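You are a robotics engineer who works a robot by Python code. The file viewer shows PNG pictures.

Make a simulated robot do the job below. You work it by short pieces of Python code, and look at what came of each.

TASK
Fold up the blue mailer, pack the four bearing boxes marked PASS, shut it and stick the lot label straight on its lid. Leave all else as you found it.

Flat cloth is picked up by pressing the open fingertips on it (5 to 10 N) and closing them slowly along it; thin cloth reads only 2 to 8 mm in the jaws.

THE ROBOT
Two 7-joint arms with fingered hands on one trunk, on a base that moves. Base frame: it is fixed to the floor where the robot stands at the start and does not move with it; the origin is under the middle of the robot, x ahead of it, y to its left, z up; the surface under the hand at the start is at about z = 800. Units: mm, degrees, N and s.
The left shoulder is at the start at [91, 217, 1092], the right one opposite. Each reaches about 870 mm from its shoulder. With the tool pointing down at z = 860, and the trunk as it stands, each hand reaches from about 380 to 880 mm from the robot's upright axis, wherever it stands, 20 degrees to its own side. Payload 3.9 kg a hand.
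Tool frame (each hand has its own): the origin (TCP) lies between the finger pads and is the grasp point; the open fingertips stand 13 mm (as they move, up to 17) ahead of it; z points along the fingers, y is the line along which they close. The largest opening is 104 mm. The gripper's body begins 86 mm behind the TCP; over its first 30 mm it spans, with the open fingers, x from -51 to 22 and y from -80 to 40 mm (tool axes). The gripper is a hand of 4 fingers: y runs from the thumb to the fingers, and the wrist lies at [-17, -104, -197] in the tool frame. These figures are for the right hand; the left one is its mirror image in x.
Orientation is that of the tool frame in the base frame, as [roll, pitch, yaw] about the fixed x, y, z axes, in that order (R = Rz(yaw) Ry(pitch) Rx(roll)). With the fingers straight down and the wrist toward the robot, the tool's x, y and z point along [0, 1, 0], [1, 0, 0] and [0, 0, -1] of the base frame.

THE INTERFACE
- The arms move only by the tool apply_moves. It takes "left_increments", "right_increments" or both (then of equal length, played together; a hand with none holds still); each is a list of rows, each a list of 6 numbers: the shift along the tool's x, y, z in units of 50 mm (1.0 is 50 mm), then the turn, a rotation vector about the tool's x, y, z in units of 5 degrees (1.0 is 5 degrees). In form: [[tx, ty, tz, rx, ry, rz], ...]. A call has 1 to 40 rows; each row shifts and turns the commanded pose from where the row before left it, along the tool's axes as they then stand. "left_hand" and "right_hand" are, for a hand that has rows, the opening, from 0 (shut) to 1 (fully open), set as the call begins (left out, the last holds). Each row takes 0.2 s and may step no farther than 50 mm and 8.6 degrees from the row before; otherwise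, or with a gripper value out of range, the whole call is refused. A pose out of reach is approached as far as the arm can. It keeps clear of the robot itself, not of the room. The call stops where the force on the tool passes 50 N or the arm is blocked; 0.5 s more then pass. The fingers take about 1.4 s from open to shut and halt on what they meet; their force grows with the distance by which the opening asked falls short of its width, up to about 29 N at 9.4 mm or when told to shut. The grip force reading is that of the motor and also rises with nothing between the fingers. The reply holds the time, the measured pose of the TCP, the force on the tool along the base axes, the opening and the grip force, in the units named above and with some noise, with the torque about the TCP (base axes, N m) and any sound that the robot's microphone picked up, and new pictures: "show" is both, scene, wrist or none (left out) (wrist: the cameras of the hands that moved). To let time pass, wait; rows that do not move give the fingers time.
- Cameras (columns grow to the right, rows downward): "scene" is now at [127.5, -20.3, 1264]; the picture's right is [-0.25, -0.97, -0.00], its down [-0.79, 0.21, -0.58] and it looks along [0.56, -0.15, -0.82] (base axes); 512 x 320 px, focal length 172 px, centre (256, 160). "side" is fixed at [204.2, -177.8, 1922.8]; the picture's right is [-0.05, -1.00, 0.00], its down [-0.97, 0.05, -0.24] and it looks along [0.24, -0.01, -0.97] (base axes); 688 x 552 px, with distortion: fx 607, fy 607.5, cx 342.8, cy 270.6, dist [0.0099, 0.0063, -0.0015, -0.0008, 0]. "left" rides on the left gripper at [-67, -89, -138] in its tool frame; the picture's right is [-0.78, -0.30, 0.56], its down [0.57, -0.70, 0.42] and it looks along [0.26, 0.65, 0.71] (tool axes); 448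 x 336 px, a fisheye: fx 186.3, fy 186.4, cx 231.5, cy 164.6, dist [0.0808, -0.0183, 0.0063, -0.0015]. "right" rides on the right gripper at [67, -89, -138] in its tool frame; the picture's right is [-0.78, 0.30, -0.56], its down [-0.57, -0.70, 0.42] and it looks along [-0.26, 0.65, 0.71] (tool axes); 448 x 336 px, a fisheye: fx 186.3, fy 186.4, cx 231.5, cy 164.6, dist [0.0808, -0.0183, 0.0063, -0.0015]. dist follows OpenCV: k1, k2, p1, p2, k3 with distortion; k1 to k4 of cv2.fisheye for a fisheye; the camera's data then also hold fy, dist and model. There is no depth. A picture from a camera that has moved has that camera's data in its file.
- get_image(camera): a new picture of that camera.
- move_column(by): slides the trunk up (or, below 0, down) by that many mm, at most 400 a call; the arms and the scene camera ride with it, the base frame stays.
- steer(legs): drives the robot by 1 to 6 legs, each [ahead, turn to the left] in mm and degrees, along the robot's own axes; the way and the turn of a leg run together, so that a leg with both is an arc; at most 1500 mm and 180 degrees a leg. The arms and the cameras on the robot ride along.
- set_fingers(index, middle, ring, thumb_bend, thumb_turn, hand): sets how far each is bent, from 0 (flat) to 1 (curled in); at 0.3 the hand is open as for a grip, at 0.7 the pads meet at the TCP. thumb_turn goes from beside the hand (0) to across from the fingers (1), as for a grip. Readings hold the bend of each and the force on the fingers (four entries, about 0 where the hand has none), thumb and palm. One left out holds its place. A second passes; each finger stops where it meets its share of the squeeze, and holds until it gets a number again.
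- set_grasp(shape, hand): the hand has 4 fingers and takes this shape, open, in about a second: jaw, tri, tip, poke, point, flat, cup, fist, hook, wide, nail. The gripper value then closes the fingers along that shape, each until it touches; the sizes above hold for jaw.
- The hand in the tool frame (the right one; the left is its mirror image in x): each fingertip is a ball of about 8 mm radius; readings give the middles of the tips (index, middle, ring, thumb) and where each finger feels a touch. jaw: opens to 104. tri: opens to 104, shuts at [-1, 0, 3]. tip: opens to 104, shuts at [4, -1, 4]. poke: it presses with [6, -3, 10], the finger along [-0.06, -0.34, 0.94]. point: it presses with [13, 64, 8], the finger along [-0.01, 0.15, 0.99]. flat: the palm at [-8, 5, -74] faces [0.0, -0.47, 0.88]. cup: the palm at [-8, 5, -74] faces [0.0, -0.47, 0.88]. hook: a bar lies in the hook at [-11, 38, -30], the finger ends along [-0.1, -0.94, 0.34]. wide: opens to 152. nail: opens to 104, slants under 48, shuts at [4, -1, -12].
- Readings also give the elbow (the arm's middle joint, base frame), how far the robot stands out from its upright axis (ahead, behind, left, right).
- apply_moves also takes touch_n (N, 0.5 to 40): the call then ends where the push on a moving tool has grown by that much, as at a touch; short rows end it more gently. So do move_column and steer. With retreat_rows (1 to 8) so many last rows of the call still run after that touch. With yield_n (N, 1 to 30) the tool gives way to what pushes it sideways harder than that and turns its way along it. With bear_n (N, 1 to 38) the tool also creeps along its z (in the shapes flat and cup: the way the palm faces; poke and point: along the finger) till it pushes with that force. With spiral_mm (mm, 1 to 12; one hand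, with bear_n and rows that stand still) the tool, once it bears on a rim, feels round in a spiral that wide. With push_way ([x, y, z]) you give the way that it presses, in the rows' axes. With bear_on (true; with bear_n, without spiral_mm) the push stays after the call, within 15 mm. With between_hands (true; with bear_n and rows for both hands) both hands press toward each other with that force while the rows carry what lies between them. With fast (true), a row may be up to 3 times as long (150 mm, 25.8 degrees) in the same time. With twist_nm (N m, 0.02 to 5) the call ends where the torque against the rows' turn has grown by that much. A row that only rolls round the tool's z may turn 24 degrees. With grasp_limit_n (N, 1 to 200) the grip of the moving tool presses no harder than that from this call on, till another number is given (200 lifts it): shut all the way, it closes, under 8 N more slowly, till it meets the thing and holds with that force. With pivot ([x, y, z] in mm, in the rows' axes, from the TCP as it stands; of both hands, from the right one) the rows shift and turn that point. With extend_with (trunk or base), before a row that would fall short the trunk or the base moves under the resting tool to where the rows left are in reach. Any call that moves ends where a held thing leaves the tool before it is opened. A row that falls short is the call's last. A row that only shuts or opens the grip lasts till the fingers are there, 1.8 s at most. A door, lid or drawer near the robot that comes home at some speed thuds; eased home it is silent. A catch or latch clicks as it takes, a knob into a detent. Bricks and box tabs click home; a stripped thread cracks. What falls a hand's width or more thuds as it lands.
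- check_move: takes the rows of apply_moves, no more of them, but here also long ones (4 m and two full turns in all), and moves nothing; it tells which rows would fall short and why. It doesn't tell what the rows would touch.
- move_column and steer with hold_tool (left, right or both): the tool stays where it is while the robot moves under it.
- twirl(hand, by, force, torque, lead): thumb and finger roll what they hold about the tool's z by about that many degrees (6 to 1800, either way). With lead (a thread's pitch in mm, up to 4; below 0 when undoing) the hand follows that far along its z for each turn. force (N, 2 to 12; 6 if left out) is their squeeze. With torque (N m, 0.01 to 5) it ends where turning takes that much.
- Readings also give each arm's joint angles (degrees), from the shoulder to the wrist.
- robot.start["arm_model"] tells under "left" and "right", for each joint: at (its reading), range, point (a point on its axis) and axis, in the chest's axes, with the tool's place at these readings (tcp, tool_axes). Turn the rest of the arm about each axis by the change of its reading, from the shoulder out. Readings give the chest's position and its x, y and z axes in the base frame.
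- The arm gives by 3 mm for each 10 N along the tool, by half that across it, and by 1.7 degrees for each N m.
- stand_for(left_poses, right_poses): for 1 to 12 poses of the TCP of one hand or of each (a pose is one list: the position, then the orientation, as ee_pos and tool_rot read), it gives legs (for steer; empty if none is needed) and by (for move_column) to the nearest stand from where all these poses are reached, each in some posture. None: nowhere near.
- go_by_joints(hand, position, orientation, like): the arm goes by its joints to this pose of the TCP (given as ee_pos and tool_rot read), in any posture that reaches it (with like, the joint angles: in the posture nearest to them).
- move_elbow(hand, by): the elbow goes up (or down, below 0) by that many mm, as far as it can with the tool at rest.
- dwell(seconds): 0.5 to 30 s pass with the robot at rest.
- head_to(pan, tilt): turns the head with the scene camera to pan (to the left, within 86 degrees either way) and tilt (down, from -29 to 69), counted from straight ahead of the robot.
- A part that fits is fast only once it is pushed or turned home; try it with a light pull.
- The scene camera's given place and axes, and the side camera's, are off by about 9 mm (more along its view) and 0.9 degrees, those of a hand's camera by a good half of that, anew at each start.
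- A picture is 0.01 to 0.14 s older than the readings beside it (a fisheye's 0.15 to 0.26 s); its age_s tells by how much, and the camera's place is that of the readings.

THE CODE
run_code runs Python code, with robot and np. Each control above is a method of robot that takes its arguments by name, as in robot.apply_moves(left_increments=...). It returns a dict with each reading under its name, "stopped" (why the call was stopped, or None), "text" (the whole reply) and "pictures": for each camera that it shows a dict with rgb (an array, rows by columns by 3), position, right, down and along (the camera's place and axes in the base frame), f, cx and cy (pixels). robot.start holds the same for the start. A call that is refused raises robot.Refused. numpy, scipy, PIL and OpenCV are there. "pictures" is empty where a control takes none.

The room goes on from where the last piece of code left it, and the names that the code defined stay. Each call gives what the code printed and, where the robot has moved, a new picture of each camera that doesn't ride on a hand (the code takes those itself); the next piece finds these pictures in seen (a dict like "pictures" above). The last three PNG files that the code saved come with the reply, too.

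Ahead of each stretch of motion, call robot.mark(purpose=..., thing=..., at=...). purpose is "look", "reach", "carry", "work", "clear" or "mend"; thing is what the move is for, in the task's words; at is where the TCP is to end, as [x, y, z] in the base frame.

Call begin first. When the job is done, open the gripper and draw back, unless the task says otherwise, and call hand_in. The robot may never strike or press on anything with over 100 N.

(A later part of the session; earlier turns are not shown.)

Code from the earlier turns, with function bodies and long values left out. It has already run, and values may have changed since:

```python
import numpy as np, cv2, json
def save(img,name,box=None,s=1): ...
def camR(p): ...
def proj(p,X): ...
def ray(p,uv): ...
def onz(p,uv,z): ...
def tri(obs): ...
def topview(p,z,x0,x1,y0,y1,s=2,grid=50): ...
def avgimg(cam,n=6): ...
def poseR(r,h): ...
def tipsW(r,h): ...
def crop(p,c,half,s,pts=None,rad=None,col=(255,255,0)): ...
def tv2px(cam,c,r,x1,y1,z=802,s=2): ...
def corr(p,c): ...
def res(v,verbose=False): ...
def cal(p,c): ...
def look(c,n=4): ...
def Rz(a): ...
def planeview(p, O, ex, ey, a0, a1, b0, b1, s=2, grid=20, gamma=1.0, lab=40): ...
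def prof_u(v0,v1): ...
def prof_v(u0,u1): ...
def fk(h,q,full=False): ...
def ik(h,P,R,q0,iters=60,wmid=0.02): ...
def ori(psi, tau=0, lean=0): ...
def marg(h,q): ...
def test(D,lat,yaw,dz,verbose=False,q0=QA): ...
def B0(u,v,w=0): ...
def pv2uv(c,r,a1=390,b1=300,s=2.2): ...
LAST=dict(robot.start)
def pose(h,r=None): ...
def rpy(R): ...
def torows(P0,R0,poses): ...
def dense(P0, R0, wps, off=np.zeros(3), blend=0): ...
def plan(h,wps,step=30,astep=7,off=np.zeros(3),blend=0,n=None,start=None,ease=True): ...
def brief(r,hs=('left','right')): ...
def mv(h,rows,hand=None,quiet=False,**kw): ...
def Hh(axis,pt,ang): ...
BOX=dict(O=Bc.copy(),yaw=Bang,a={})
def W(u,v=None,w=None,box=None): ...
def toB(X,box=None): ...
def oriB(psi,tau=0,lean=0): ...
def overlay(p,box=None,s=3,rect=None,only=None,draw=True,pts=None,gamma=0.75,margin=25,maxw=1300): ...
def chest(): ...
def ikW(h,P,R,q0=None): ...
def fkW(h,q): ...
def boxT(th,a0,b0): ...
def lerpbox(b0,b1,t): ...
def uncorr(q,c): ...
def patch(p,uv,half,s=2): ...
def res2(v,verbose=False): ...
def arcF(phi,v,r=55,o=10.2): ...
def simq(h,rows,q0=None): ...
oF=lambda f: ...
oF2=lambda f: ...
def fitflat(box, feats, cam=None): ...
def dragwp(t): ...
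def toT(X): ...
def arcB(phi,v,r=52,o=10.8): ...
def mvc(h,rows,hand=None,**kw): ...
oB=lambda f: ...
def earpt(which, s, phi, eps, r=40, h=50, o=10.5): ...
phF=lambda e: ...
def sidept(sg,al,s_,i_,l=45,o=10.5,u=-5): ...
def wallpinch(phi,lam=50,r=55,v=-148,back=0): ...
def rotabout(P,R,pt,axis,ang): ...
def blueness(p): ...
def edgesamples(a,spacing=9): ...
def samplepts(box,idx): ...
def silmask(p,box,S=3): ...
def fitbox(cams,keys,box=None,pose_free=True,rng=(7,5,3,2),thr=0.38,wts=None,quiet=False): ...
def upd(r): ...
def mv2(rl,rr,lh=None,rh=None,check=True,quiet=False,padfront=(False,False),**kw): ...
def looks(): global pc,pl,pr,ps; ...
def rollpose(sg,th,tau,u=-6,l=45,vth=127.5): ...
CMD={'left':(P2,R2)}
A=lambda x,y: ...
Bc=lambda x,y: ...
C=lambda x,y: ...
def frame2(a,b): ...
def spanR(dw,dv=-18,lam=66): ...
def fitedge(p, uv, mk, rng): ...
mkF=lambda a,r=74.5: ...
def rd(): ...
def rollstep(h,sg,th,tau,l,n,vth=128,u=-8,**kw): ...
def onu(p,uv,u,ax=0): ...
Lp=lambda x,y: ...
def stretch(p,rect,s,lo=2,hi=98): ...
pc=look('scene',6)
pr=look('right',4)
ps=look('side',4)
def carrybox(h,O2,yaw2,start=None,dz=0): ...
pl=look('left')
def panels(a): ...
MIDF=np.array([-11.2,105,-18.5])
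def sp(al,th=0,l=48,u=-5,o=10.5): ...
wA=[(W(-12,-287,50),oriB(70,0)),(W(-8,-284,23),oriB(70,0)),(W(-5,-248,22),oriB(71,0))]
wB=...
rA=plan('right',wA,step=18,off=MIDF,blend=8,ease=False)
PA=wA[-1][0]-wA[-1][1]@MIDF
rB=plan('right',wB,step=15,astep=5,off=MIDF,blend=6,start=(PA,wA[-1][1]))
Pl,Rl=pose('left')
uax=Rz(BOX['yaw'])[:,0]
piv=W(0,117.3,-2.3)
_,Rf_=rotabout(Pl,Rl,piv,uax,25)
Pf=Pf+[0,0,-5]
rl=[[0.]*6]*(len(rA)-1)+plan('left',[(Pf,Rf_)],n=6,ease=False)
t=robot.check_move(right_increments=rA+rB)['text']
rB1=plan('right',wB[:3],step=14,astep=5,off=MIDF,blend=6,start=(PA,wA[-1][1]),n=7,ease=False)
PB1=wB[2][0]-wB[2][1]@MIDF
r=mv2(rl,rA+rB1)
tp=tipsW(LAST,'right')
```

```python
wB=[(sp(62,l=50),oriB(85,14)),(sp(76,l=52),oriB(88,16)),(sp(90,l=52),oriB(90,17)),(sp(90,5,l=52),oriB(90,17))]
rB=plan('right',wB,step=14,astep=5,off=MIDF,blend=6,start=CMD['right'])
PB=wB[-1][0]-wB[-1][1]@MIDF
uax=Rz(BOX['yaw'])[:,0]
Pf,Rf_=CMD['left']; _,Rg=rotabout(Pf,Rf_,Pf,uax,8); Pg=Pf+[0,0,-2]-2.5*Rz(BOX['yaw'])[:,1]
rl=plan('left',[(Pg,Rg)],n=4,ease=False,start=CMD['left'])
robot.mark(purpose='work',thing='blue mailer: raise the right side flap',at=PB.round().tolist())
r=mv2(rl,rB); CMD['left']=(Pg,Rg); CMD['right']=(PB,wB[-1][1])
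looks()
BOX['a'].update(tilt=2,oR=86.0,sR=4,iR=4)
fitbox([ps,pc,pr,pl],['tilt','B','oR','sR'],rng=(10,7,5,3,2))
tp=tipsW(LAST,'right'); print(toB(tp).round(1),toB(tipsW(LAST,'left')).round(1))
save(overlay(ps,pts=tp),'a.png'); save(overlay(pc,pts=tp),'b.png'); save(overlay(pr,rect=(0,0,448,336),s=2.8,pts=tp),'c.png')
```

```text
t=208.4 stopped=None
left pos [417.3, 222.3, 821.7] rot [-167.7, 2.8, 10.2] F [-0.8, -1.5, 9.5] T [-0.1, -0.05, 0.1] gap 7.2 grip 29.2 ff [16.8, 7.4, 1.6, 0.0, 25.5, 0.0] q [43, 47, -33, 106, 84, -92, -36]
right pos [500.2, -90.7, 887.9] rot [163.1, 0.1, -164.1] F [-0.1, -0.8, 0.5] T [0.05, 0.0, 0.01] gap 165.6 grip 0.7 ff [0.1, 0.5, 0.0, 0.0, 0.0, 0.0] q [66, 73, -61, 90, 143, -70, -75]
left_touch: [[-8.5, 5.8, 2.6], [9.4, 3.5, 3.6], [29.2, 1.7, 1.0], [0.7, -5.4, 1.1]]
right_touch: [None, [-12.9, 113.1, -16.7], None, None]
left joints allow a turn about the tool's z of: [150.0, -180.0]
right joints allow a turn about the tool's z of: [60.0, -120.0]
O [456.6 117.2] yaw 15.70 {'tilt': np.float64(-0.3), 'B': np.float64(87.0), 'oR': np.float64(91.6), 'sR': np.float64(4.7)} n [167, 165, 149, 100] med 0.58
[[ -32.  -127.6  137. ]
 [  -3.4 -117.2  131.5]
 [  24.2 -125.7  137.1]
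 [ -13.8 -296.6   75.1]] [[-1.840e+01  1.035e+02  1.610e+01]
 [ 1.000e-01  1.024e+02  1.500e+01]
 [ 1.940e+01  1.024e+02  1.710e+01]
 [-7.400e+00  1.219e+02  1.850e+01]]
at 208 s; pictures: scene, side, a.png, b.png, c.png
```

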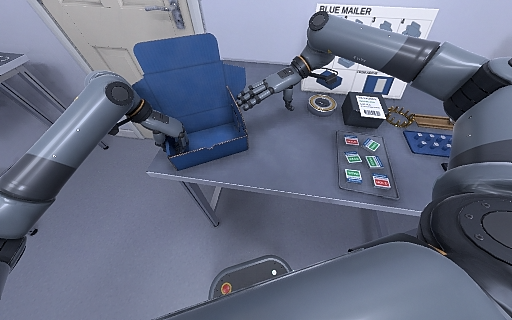

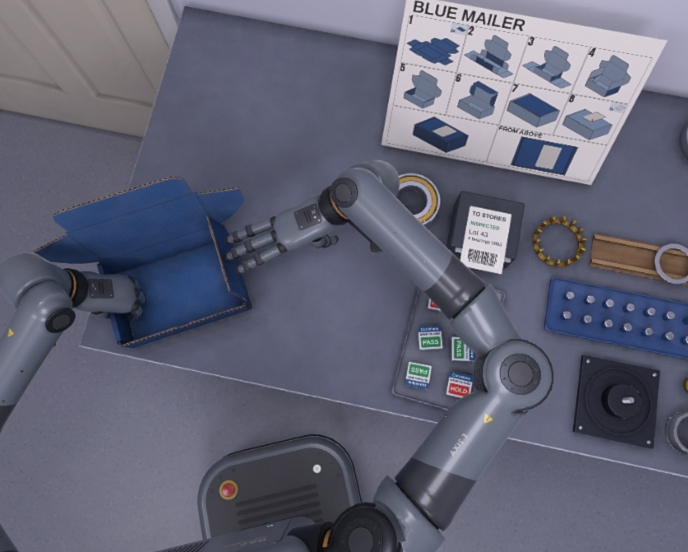

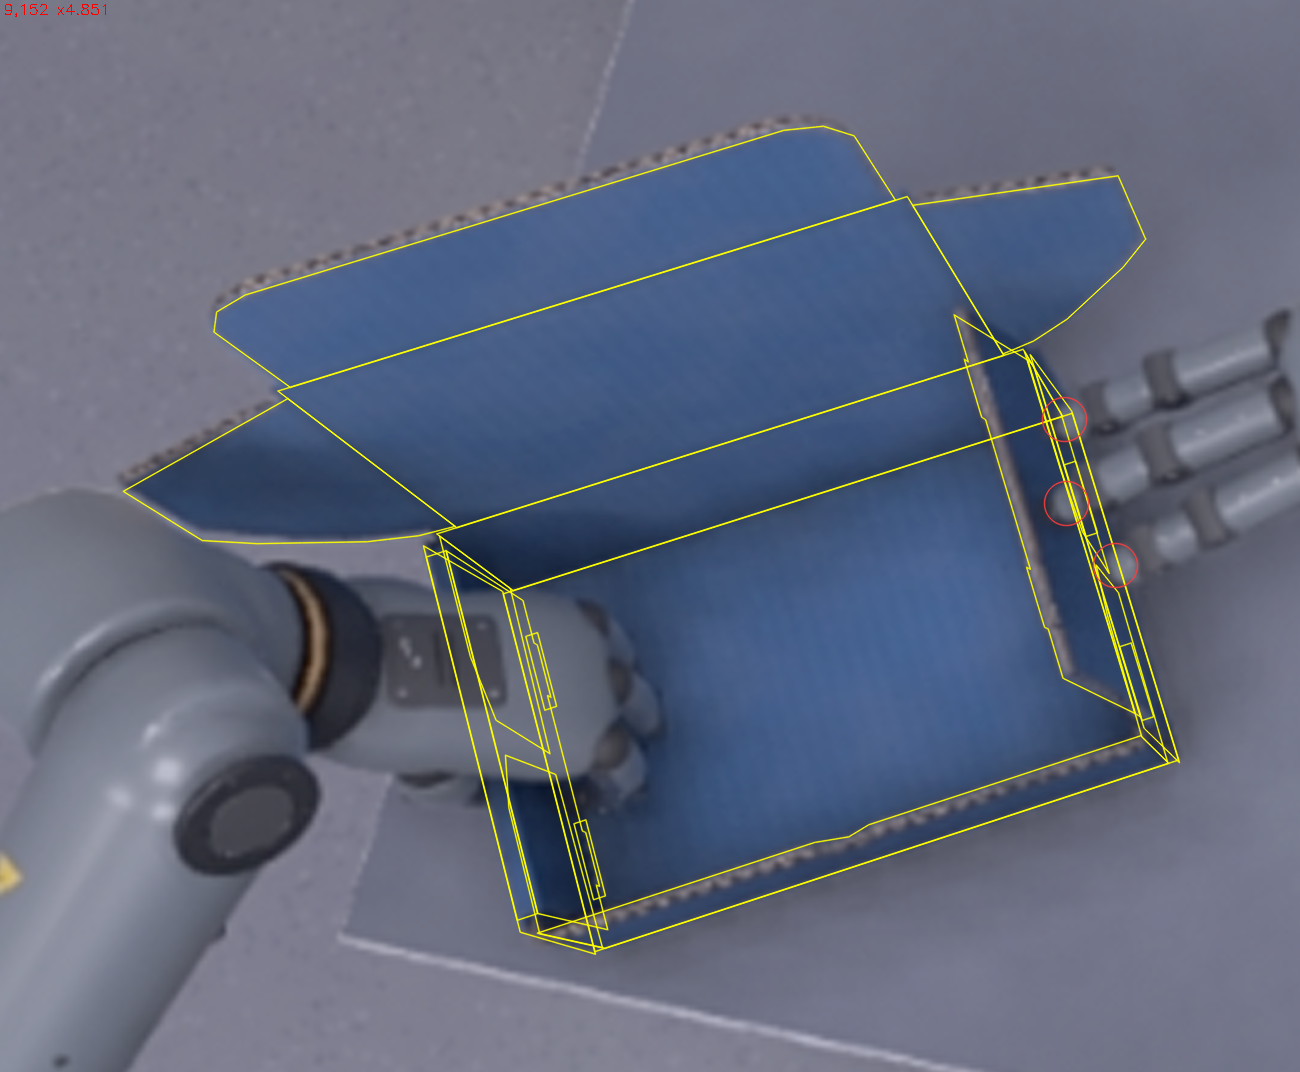

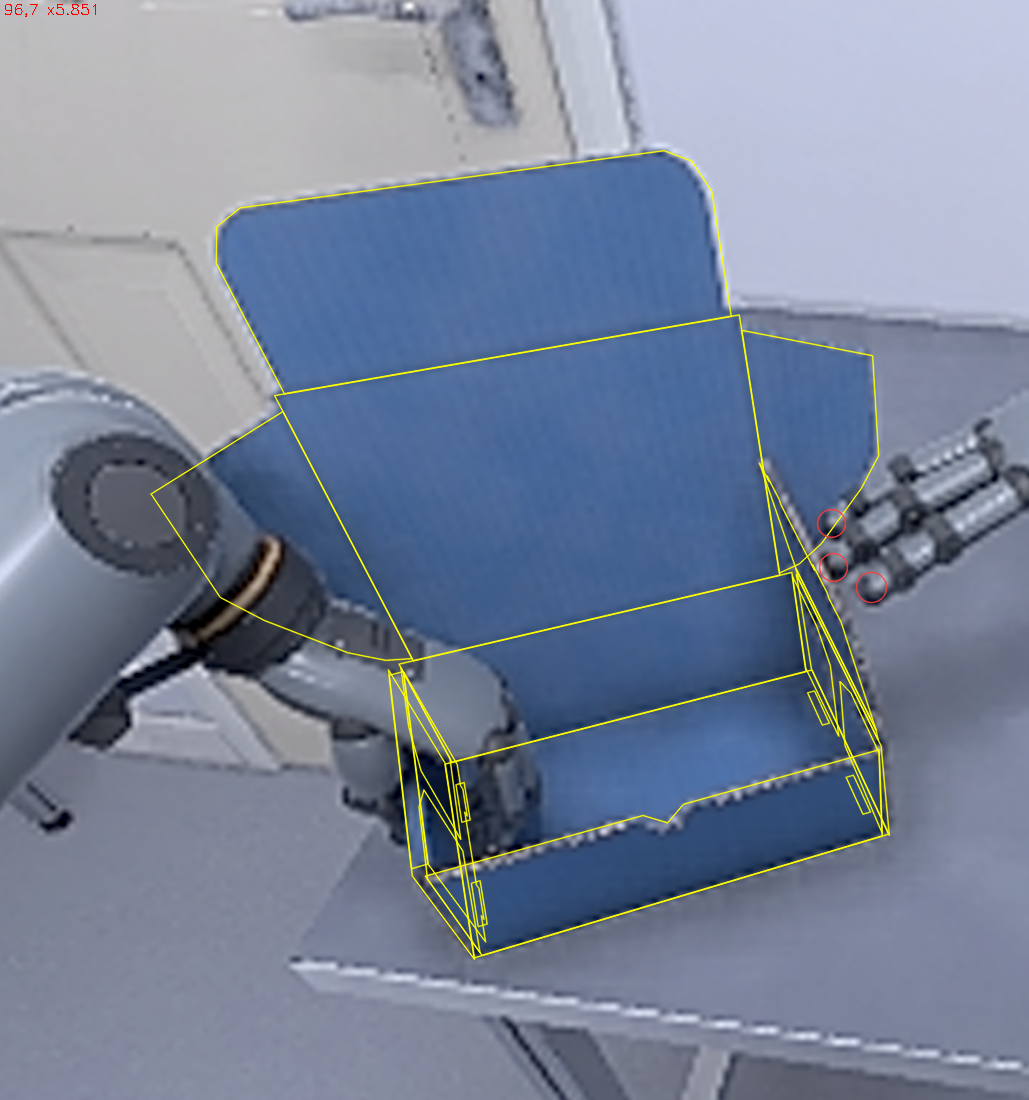

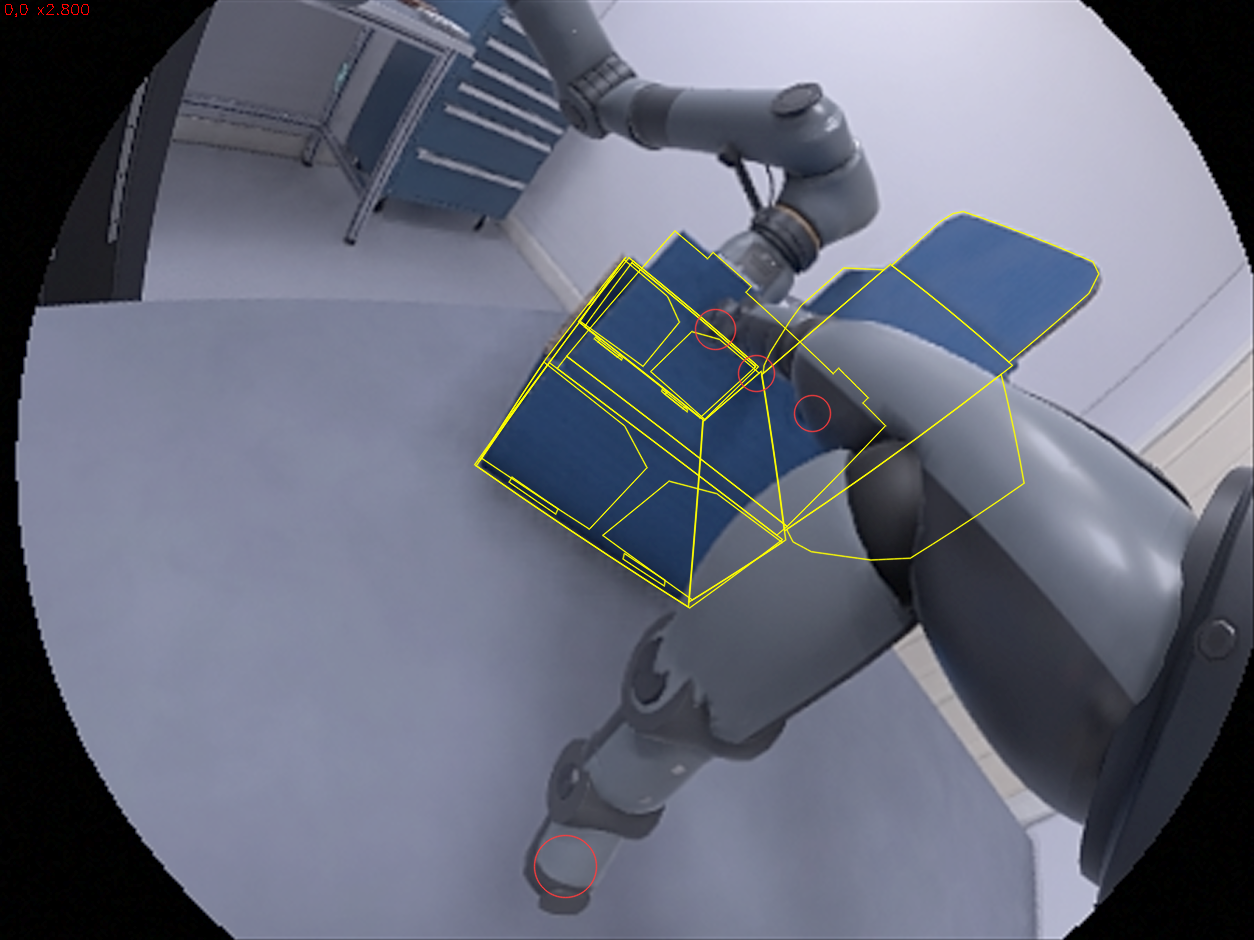

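```python
BOX['a'].update(tilt=0,F=86,oR=90)
n=9; poses=[]
Pend,Rend,op=rollpose(-1,47,28,u=6,l=52,vth=130); d=op*104+16.5; opw=(d-16.5)/152
for k in range(1,n+1):
    s=k/n; c=min(k/8,1); th=5+42*(s**1.25); R=oriB(90,17+11*s)
    off=np.array([0,105,-18.5])*(1-c)+np.array([0,d/2,3.5])*c
    X=W(sidept(-1,90,th,th,l=52,u=-14+20*s)); poses.append((X-R@off,R))
rr=torows(*CMD['right'],poses); print(np.round([toB(p_) for p_,_ in poses]),opw,simq('right',rr))
robot.mark(purpose='work',thing='blue mailer: roll the right side wall',at=Pend.round().tolist())
r=mvc('right',rr,hand=float(opw)); CMD['right']=poses[-1]; print(r['right_shape'],r['right_fingertips'],r['left_wrist_force'],r['left_torque'])
looks()
BOX['a'].update(sR=47,iR=47)
fitbox([ps,pc,pr,pl],['tilt','B','oR'])
tp=tipsW(LAST,'right'); print(toB(tp).round(1))
save(overlay(ps,pts=tp),'a.png'); save(overlay(pc,pts=tp),'b.png'); save(overlay(pr,rect=(100,40,380,290),s=4.4,pts=tp),'c.png')
```

```text
[[ -12. -199.   88.]
 [ -10. -184.   91.]
 [  -7. -168.   92.]
 [  -5. -152.   93.]
 [  -3. -137.   92.]
 [  -1. -123.   89.]
 [   2. -110.   86.]
 [   4.  -99.   81.]
 [   6.  -96.   69.]] 0.4286054217789671 ([(31, 0), (30, 0), (31, 0), (32, 0), (33, 0), (34, 0), (35, 0), (35, 0), (35, 0)], array([ 40.,  39., -20.,  91., 109., -80., -58.]))
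t=210.6 stopped=None
right pos [487.6, 30.1, 874.2] rot [151.8, 0.3, -163.9] F [0.7, 0.5, 1.0] T [0.09, 0.01, -0.03] gap 65.7 grip 0.0 ff [0.0, 1.5, 0.1, 0.1, 0.0, 0.1] q [63, 60, -58, 88, 144, -60, -74]
left_touch: [[-8.3, 6.4, 3.6], [9.5, 4.8, 4.9], [29.7, 2.8, 0.6], [0.8, -5.2, 1.2]]
right_touch: [None, [-9.5, 42.0, 12.6], None, None]
right joints allow a turn about the tool's z of: [50.0, -130.0]
wide [[10.5, 40.1, 4.0], [-11.2, 41.8, 4.0], [-33.7, 40.0, -0.1], [-0.1, -41.9, 3.2]] [0.2, -1.8, 8.9] [-0.14, -0.06, 0.0]
O [456.7 117.2] yaw 15.85 {'tilt': np.float64(-0.3), 'B': np.float64(86.9), 'oR': np.float64(89.2)} n [164, 163, 148, 108] med 0.66
[[  -4.8  -55.1   87.3]
 [  16.9  -53.5   88.2]
 [  39.4  -56.9   91.1]
 [   6.3 -127.7   49.3]]
at 211 s; pictures: scene, side, a.png, b.png, c.png
```

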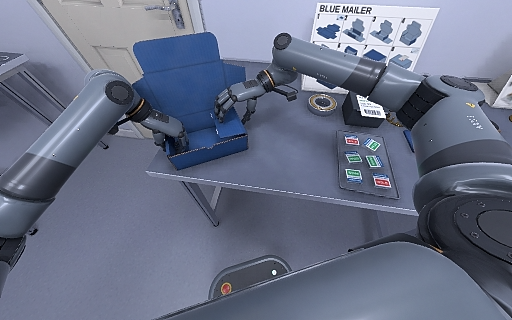

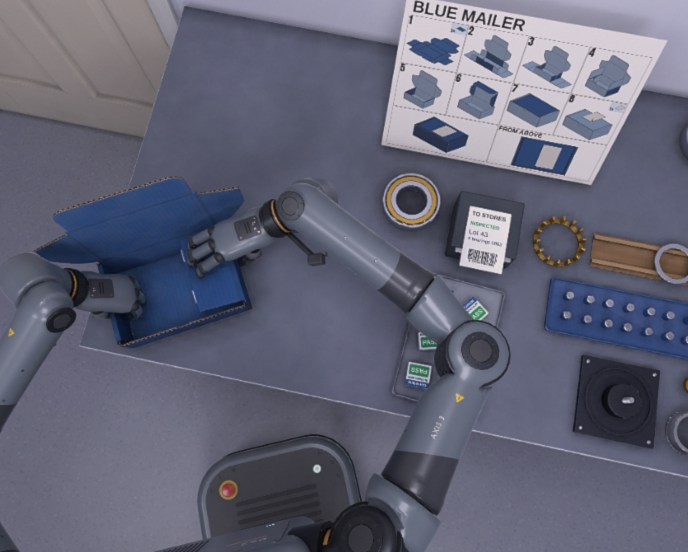

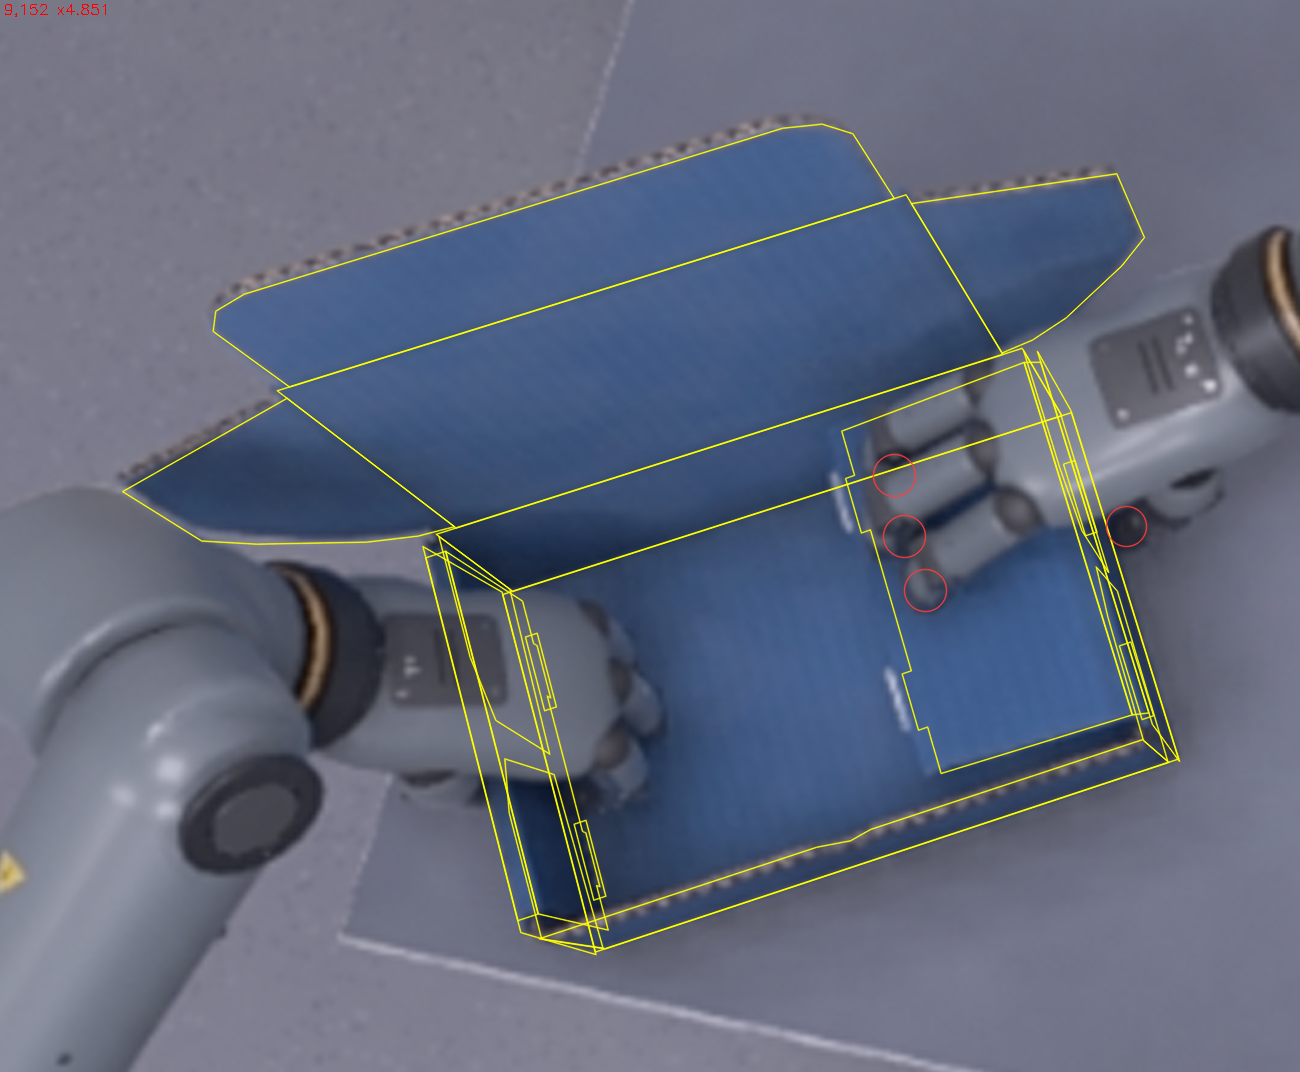

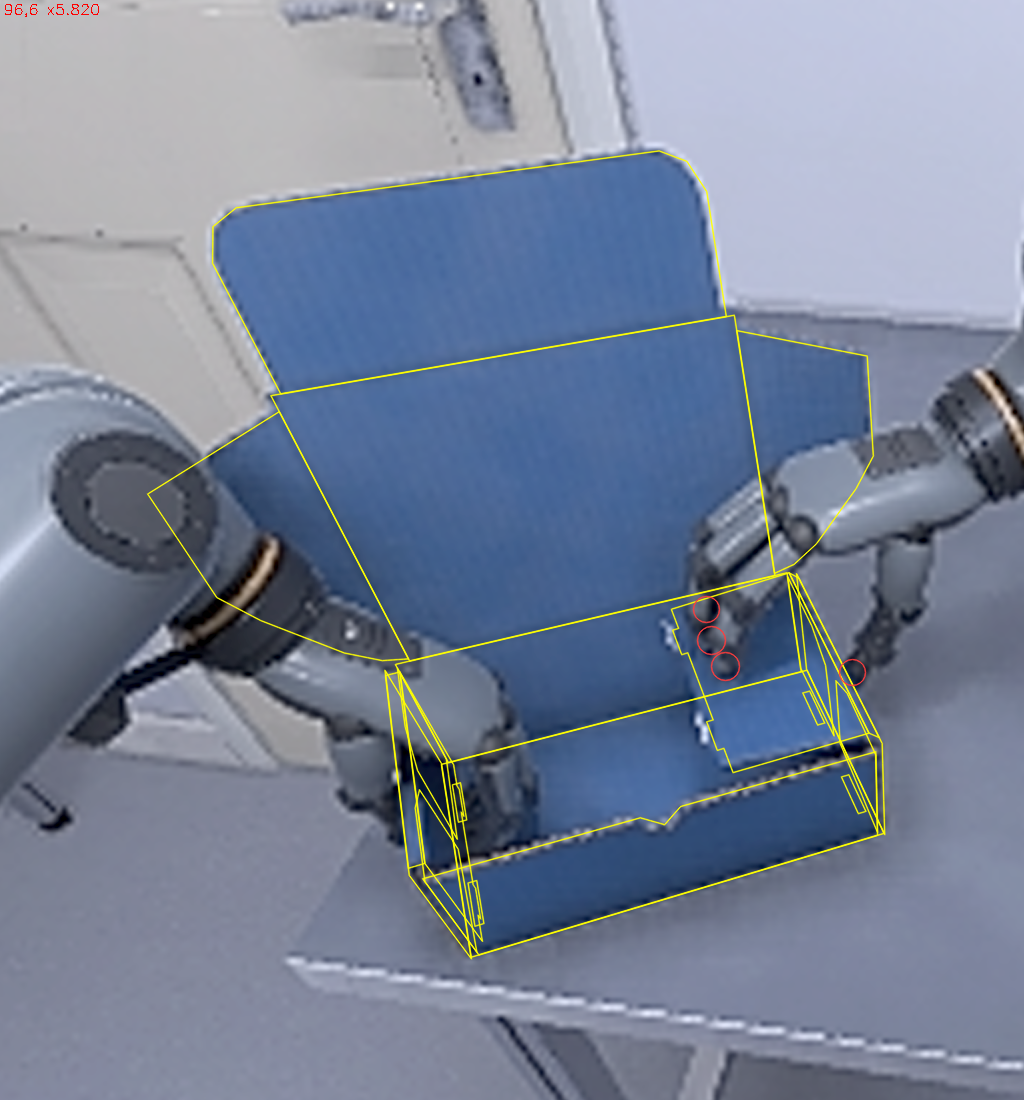

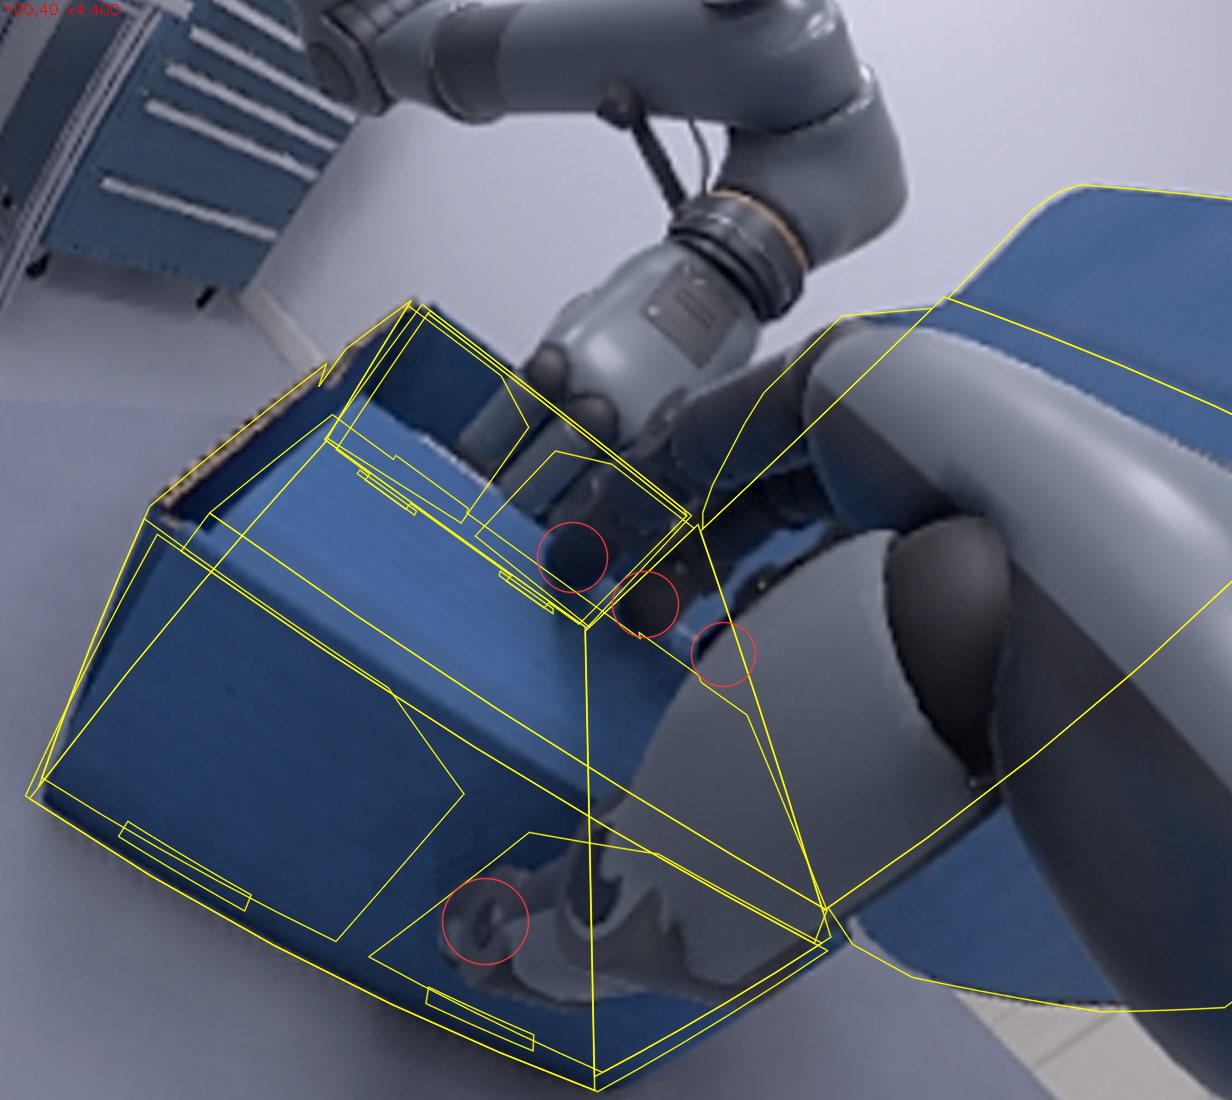

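```python
CMD['right']=pose('right')
def rollstep(h,sg,th,tau,l,n,vth=128,u=-8,span=104,**kw):
    P,R,op=rollpose(sg,th,tau,u=u,l=l,vth=vth); op=op*104/span
    rows=plan(h,[(P,R)],n=n,ease=False,start=CMD[h])
    r=mv(h,rows,hand=float(max(op,0)),quiet=True,**kw); CMD[h]=(P,R) if r['stopped'] is None else pose(h)
    print('th',th,'op %.2f'%op,'stop',r['stopped'],'F',r[h+'_wrist_force'],'ff',r[h+'_finger forces'],'gap',r[h+'_finger_gap'],r.get('heard'))
    print(toB(tipsW(r,h)).round(1).tolist())
    return np.linalg.norm(r[h+'_wrist_force'])
Rq=oriB(90,2); Pq=W(6,-112,27)
robot.mark(purpose='work',thing='blue mailer: roll the right side wall',at=Pq.round().tolist())
ok=True
for th,tau,l,n in [(62,19,52,3),(74,9,51,3)]:
    f=rollstep('right',-1,th,tau,l,n,u=6,span=152)
    if f>7: ok=False; break
if ok:
    rows=plan('right',[(Pq,Rq)],n=2,ease=False,start=CMD['right'])+[[0.]*6]*3
    r=mv('right',rows,hand=0.0,grasp_limit_n=10); CMD['right']=(Pq,Rq)
    print(toB(tipsW(r,'right')).round(1),r['left_wrist_force'])
looks()
BOX['a'].update(sR=88,iR=92)
fitbox([ps,pc,pr,pl],['tilt','B','oR'])
tp=tipsW(LAST,'right')
save(overlay(ps,pts=tp),'a.png'); save(overlay(pl,rect=(120,0,400,200),s=4.5,draw=False,gamma=0.55),'b.png'); save(overlay(pr,rect=(100,40,380,290),s=4.4,pts=tp),'c.png')
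```

```text
th 62 op 0.36 stop None F [0.6, -0.2, 2.3] ff [1.4, 0.6, 0.0, 0.1, 0.0, 0.0] gap 54.4 None
[[-3.6, -59.6, 55.6], [17.2, -59.8, 55.0], [37.9, -62.1, 58.8], [6.2, -125.8, 33.8]]
th 74 op 0.26 stop None F [-0.6, 1.0, 1.7] ff [1.2, 0.8, 0.2, 0.0, 0.2, 0.1] gap 46.4 None
[[-7.0, -66.1, 35.5], [15.1, -67.3, 36.3], [35.0, -69.7, 40.4], [4.2, -126.1, 29.0]]
t=213.9 stopped=stopped in row 3 (right hand): the held thing left the tool; the commanded pose is now the measured one
right pos [490.5, 13.1, 829.5] rot [175.5, -0.6, -164.1] F [-0.6, 1.5, -0.6] T [-0.01, 0.04, 0.01] gap 33.9 grip 9.0 ff [1.2, 0.8, 0.1, 0.1, 0.8, 0.0] q [74, 59, -71, 94, 124, -59, -57]
left_touch: [[-7.4, 7.0, 4.0], [11.2, 5.2, 4.0], [30.0, 2.0, 0.9], [0.0, -3.1, 1.2]]
right_touch: [[8.1, 20.7, 5.9], [-10.9, 21.0, 6.1], None, [1.2, -9.2, 1.9]]
right joints allow a turn about the tool's z of: [40.0, -130.0]
stopped in row 3 (right hand): the held thing left the tool; the commanded pose is now the measured one
[[  -4.5  -82.5   25.5]
 [  15.4  -81.3   25.4]
 [  35.9  -80.    29.1]
 [   2.8 -126.6   24.7]] [-1.2, -1.0, 3.0]
O [457.4 116.7] yaw 15.69 {'tilt': np.float64(-0.2), 'B': np.float64(86.9), 'oR': np.float64(88.0)} n [168, 157, 105, 105] med 0.64
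at 215 s; pictures: scene, side, a.png, b.png, c.png
```

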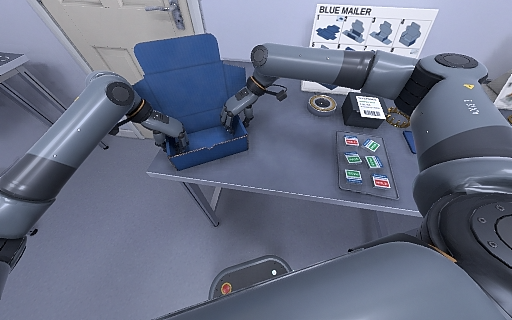

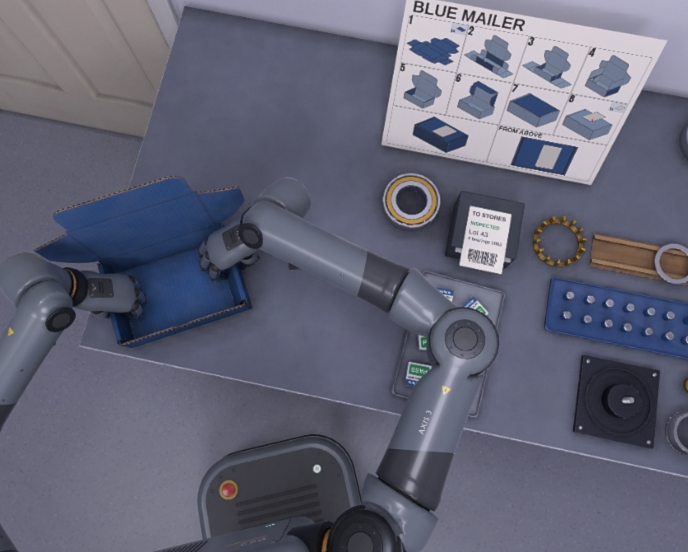

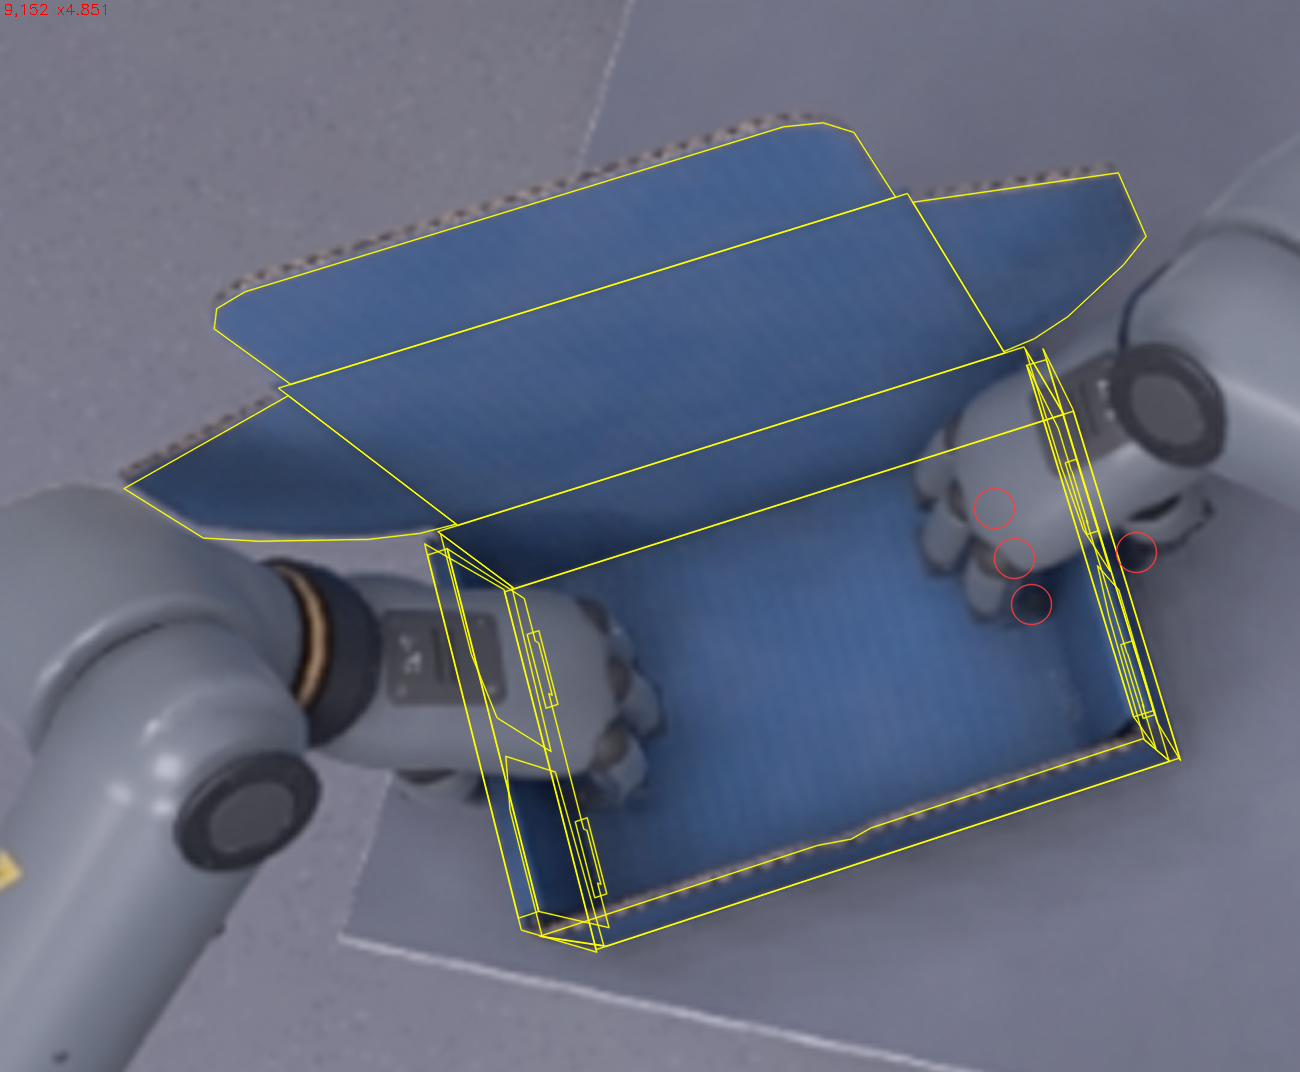

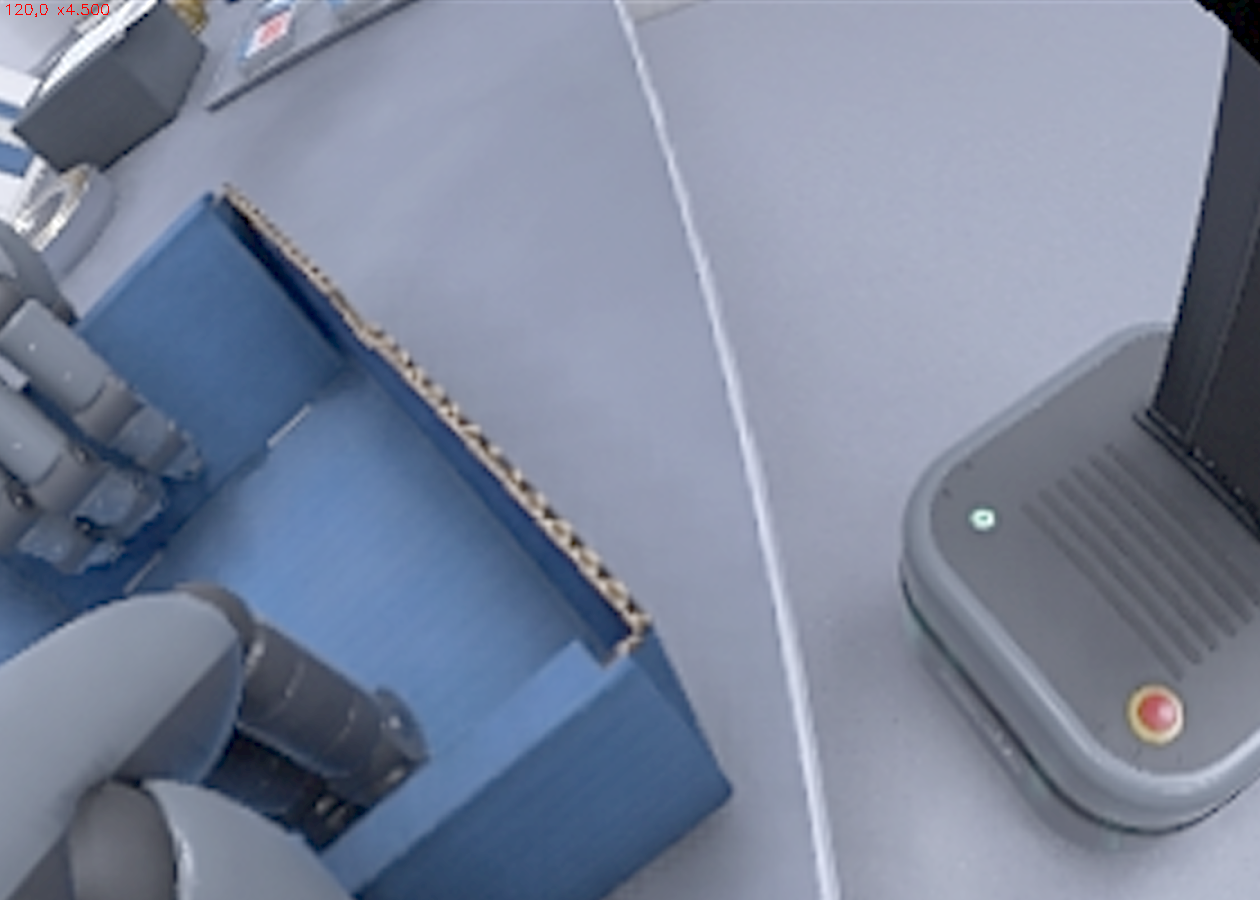

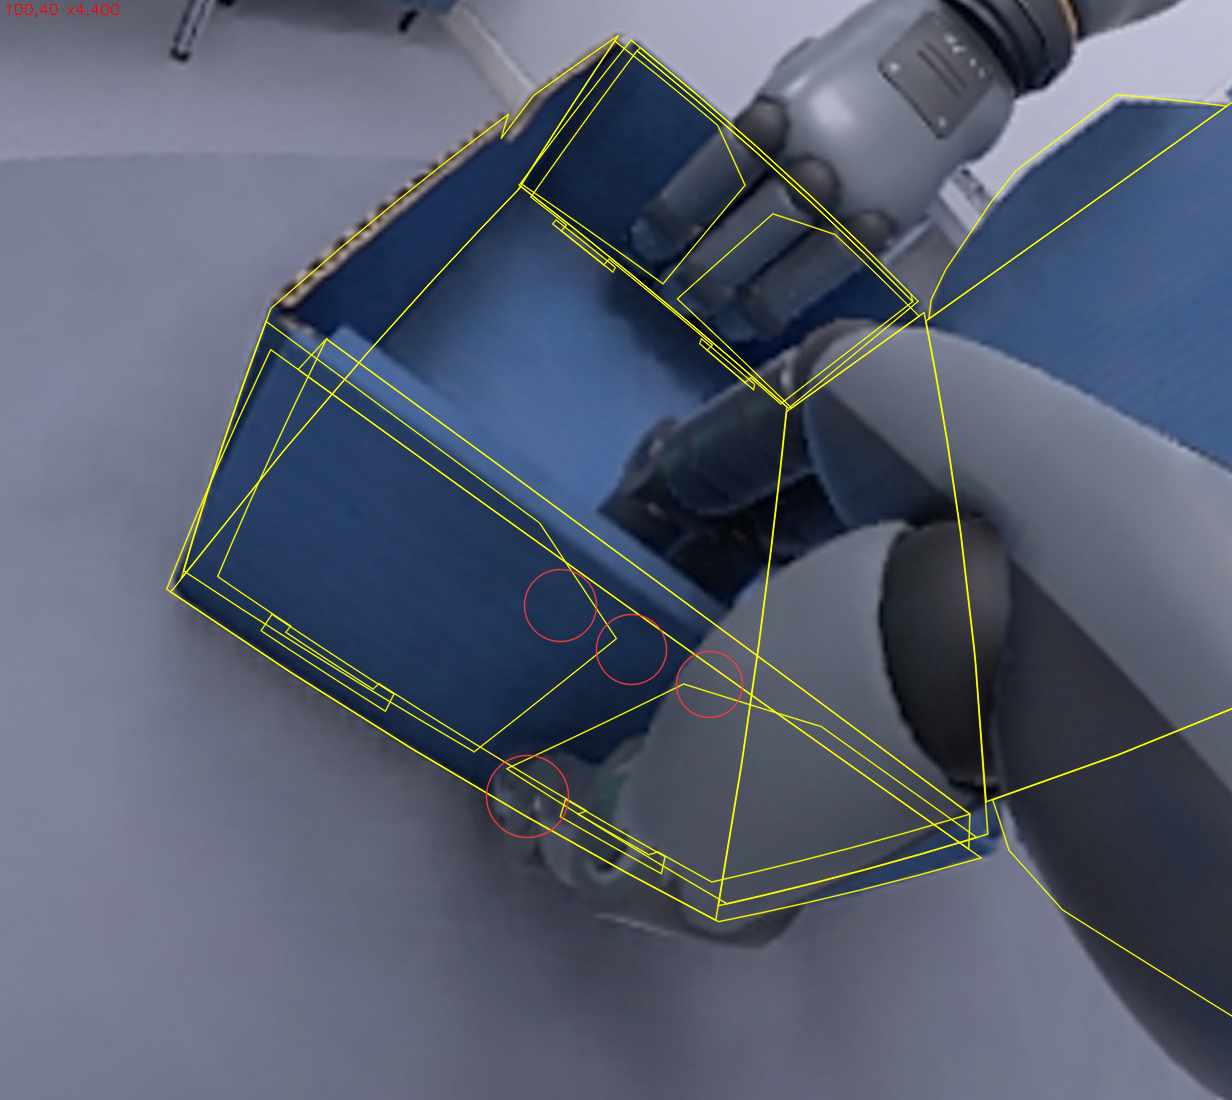

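```python
Rq=oriB(90,0); Pq=W(5,-112,26.5)
rows=plan('right',[(Pq,Rq)],n=2,ease=False)+[[0.]*6]*4
robot.mark(purpose='work',thing='blue mailer: press right inner wall against the ears',at=Pq.round().tolist())
r=mv('right',rows,hand=0.0,grasp_limit_n=14); CMD['right']=(Pq,Rq)
print(toB(tipsW(r,'right')).round(1),r['left_wrist_force'])
looks()
fitbox([ps,pc,pr,pl],['tilt','B','oR'])
tp=tipsW(LAST,'right')
save(overlay(pl,rect=(120,20,230,140),s=9,draw=False,gamma=0.55),'b.png'); save(overlay(pr,rect=(100,40,380,290),s=4.4,pts=tp),'c.png')
```

```text
t=215.9 stopped=None
right pos [492.0, 12.2, 830.8] rot [179.5, 0.2, -164.6] F [-1.9, 1.6, 1.1] T [0.17, 0.09, 0.05] gap 24.4 grip 14.0 ff [6.9, 4.2, 1.3, 0.0, 8.6, 0.0] q [76, 59, -73, 95, 120, -59, -54]
left_mean force: [1.5, -1.12, 2.64]
left_touch: [[-7.9, 6.5, 2.8], [10.8, 4.9, 3.6], [30.3, 1.9, 1.3], [1.0, -4.2, 1.7]]
right_mean force: [-1.58, 2.23, 1.18]
right_touch: [[9.8, 16.6, 4.9], [-11.6, 17.0, 4.3], [-31.3, 17.1, 1.9], [0.6, -7.0, 1.8]]
right joints allow a turn about the tool's z of: [190.0, -140.0]
[[  -3.1  -87.7   23.8]
 [  16.2  -86.2   25.3]
 [  35.9  -87.8   28.4]
 [   5.1 -123.3   27.7]] [0.1, -1.9, 2.4]
O [458.1 116.6] yaw 15.90 {'tilt': np.float64(-0.2), 'B': np.float64(86.9), 'oR': np.float64(87.8)} n [168, 156, 112, 105] med 0.66
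at 216 s; pictures: scene, side, b.png, c.png
```

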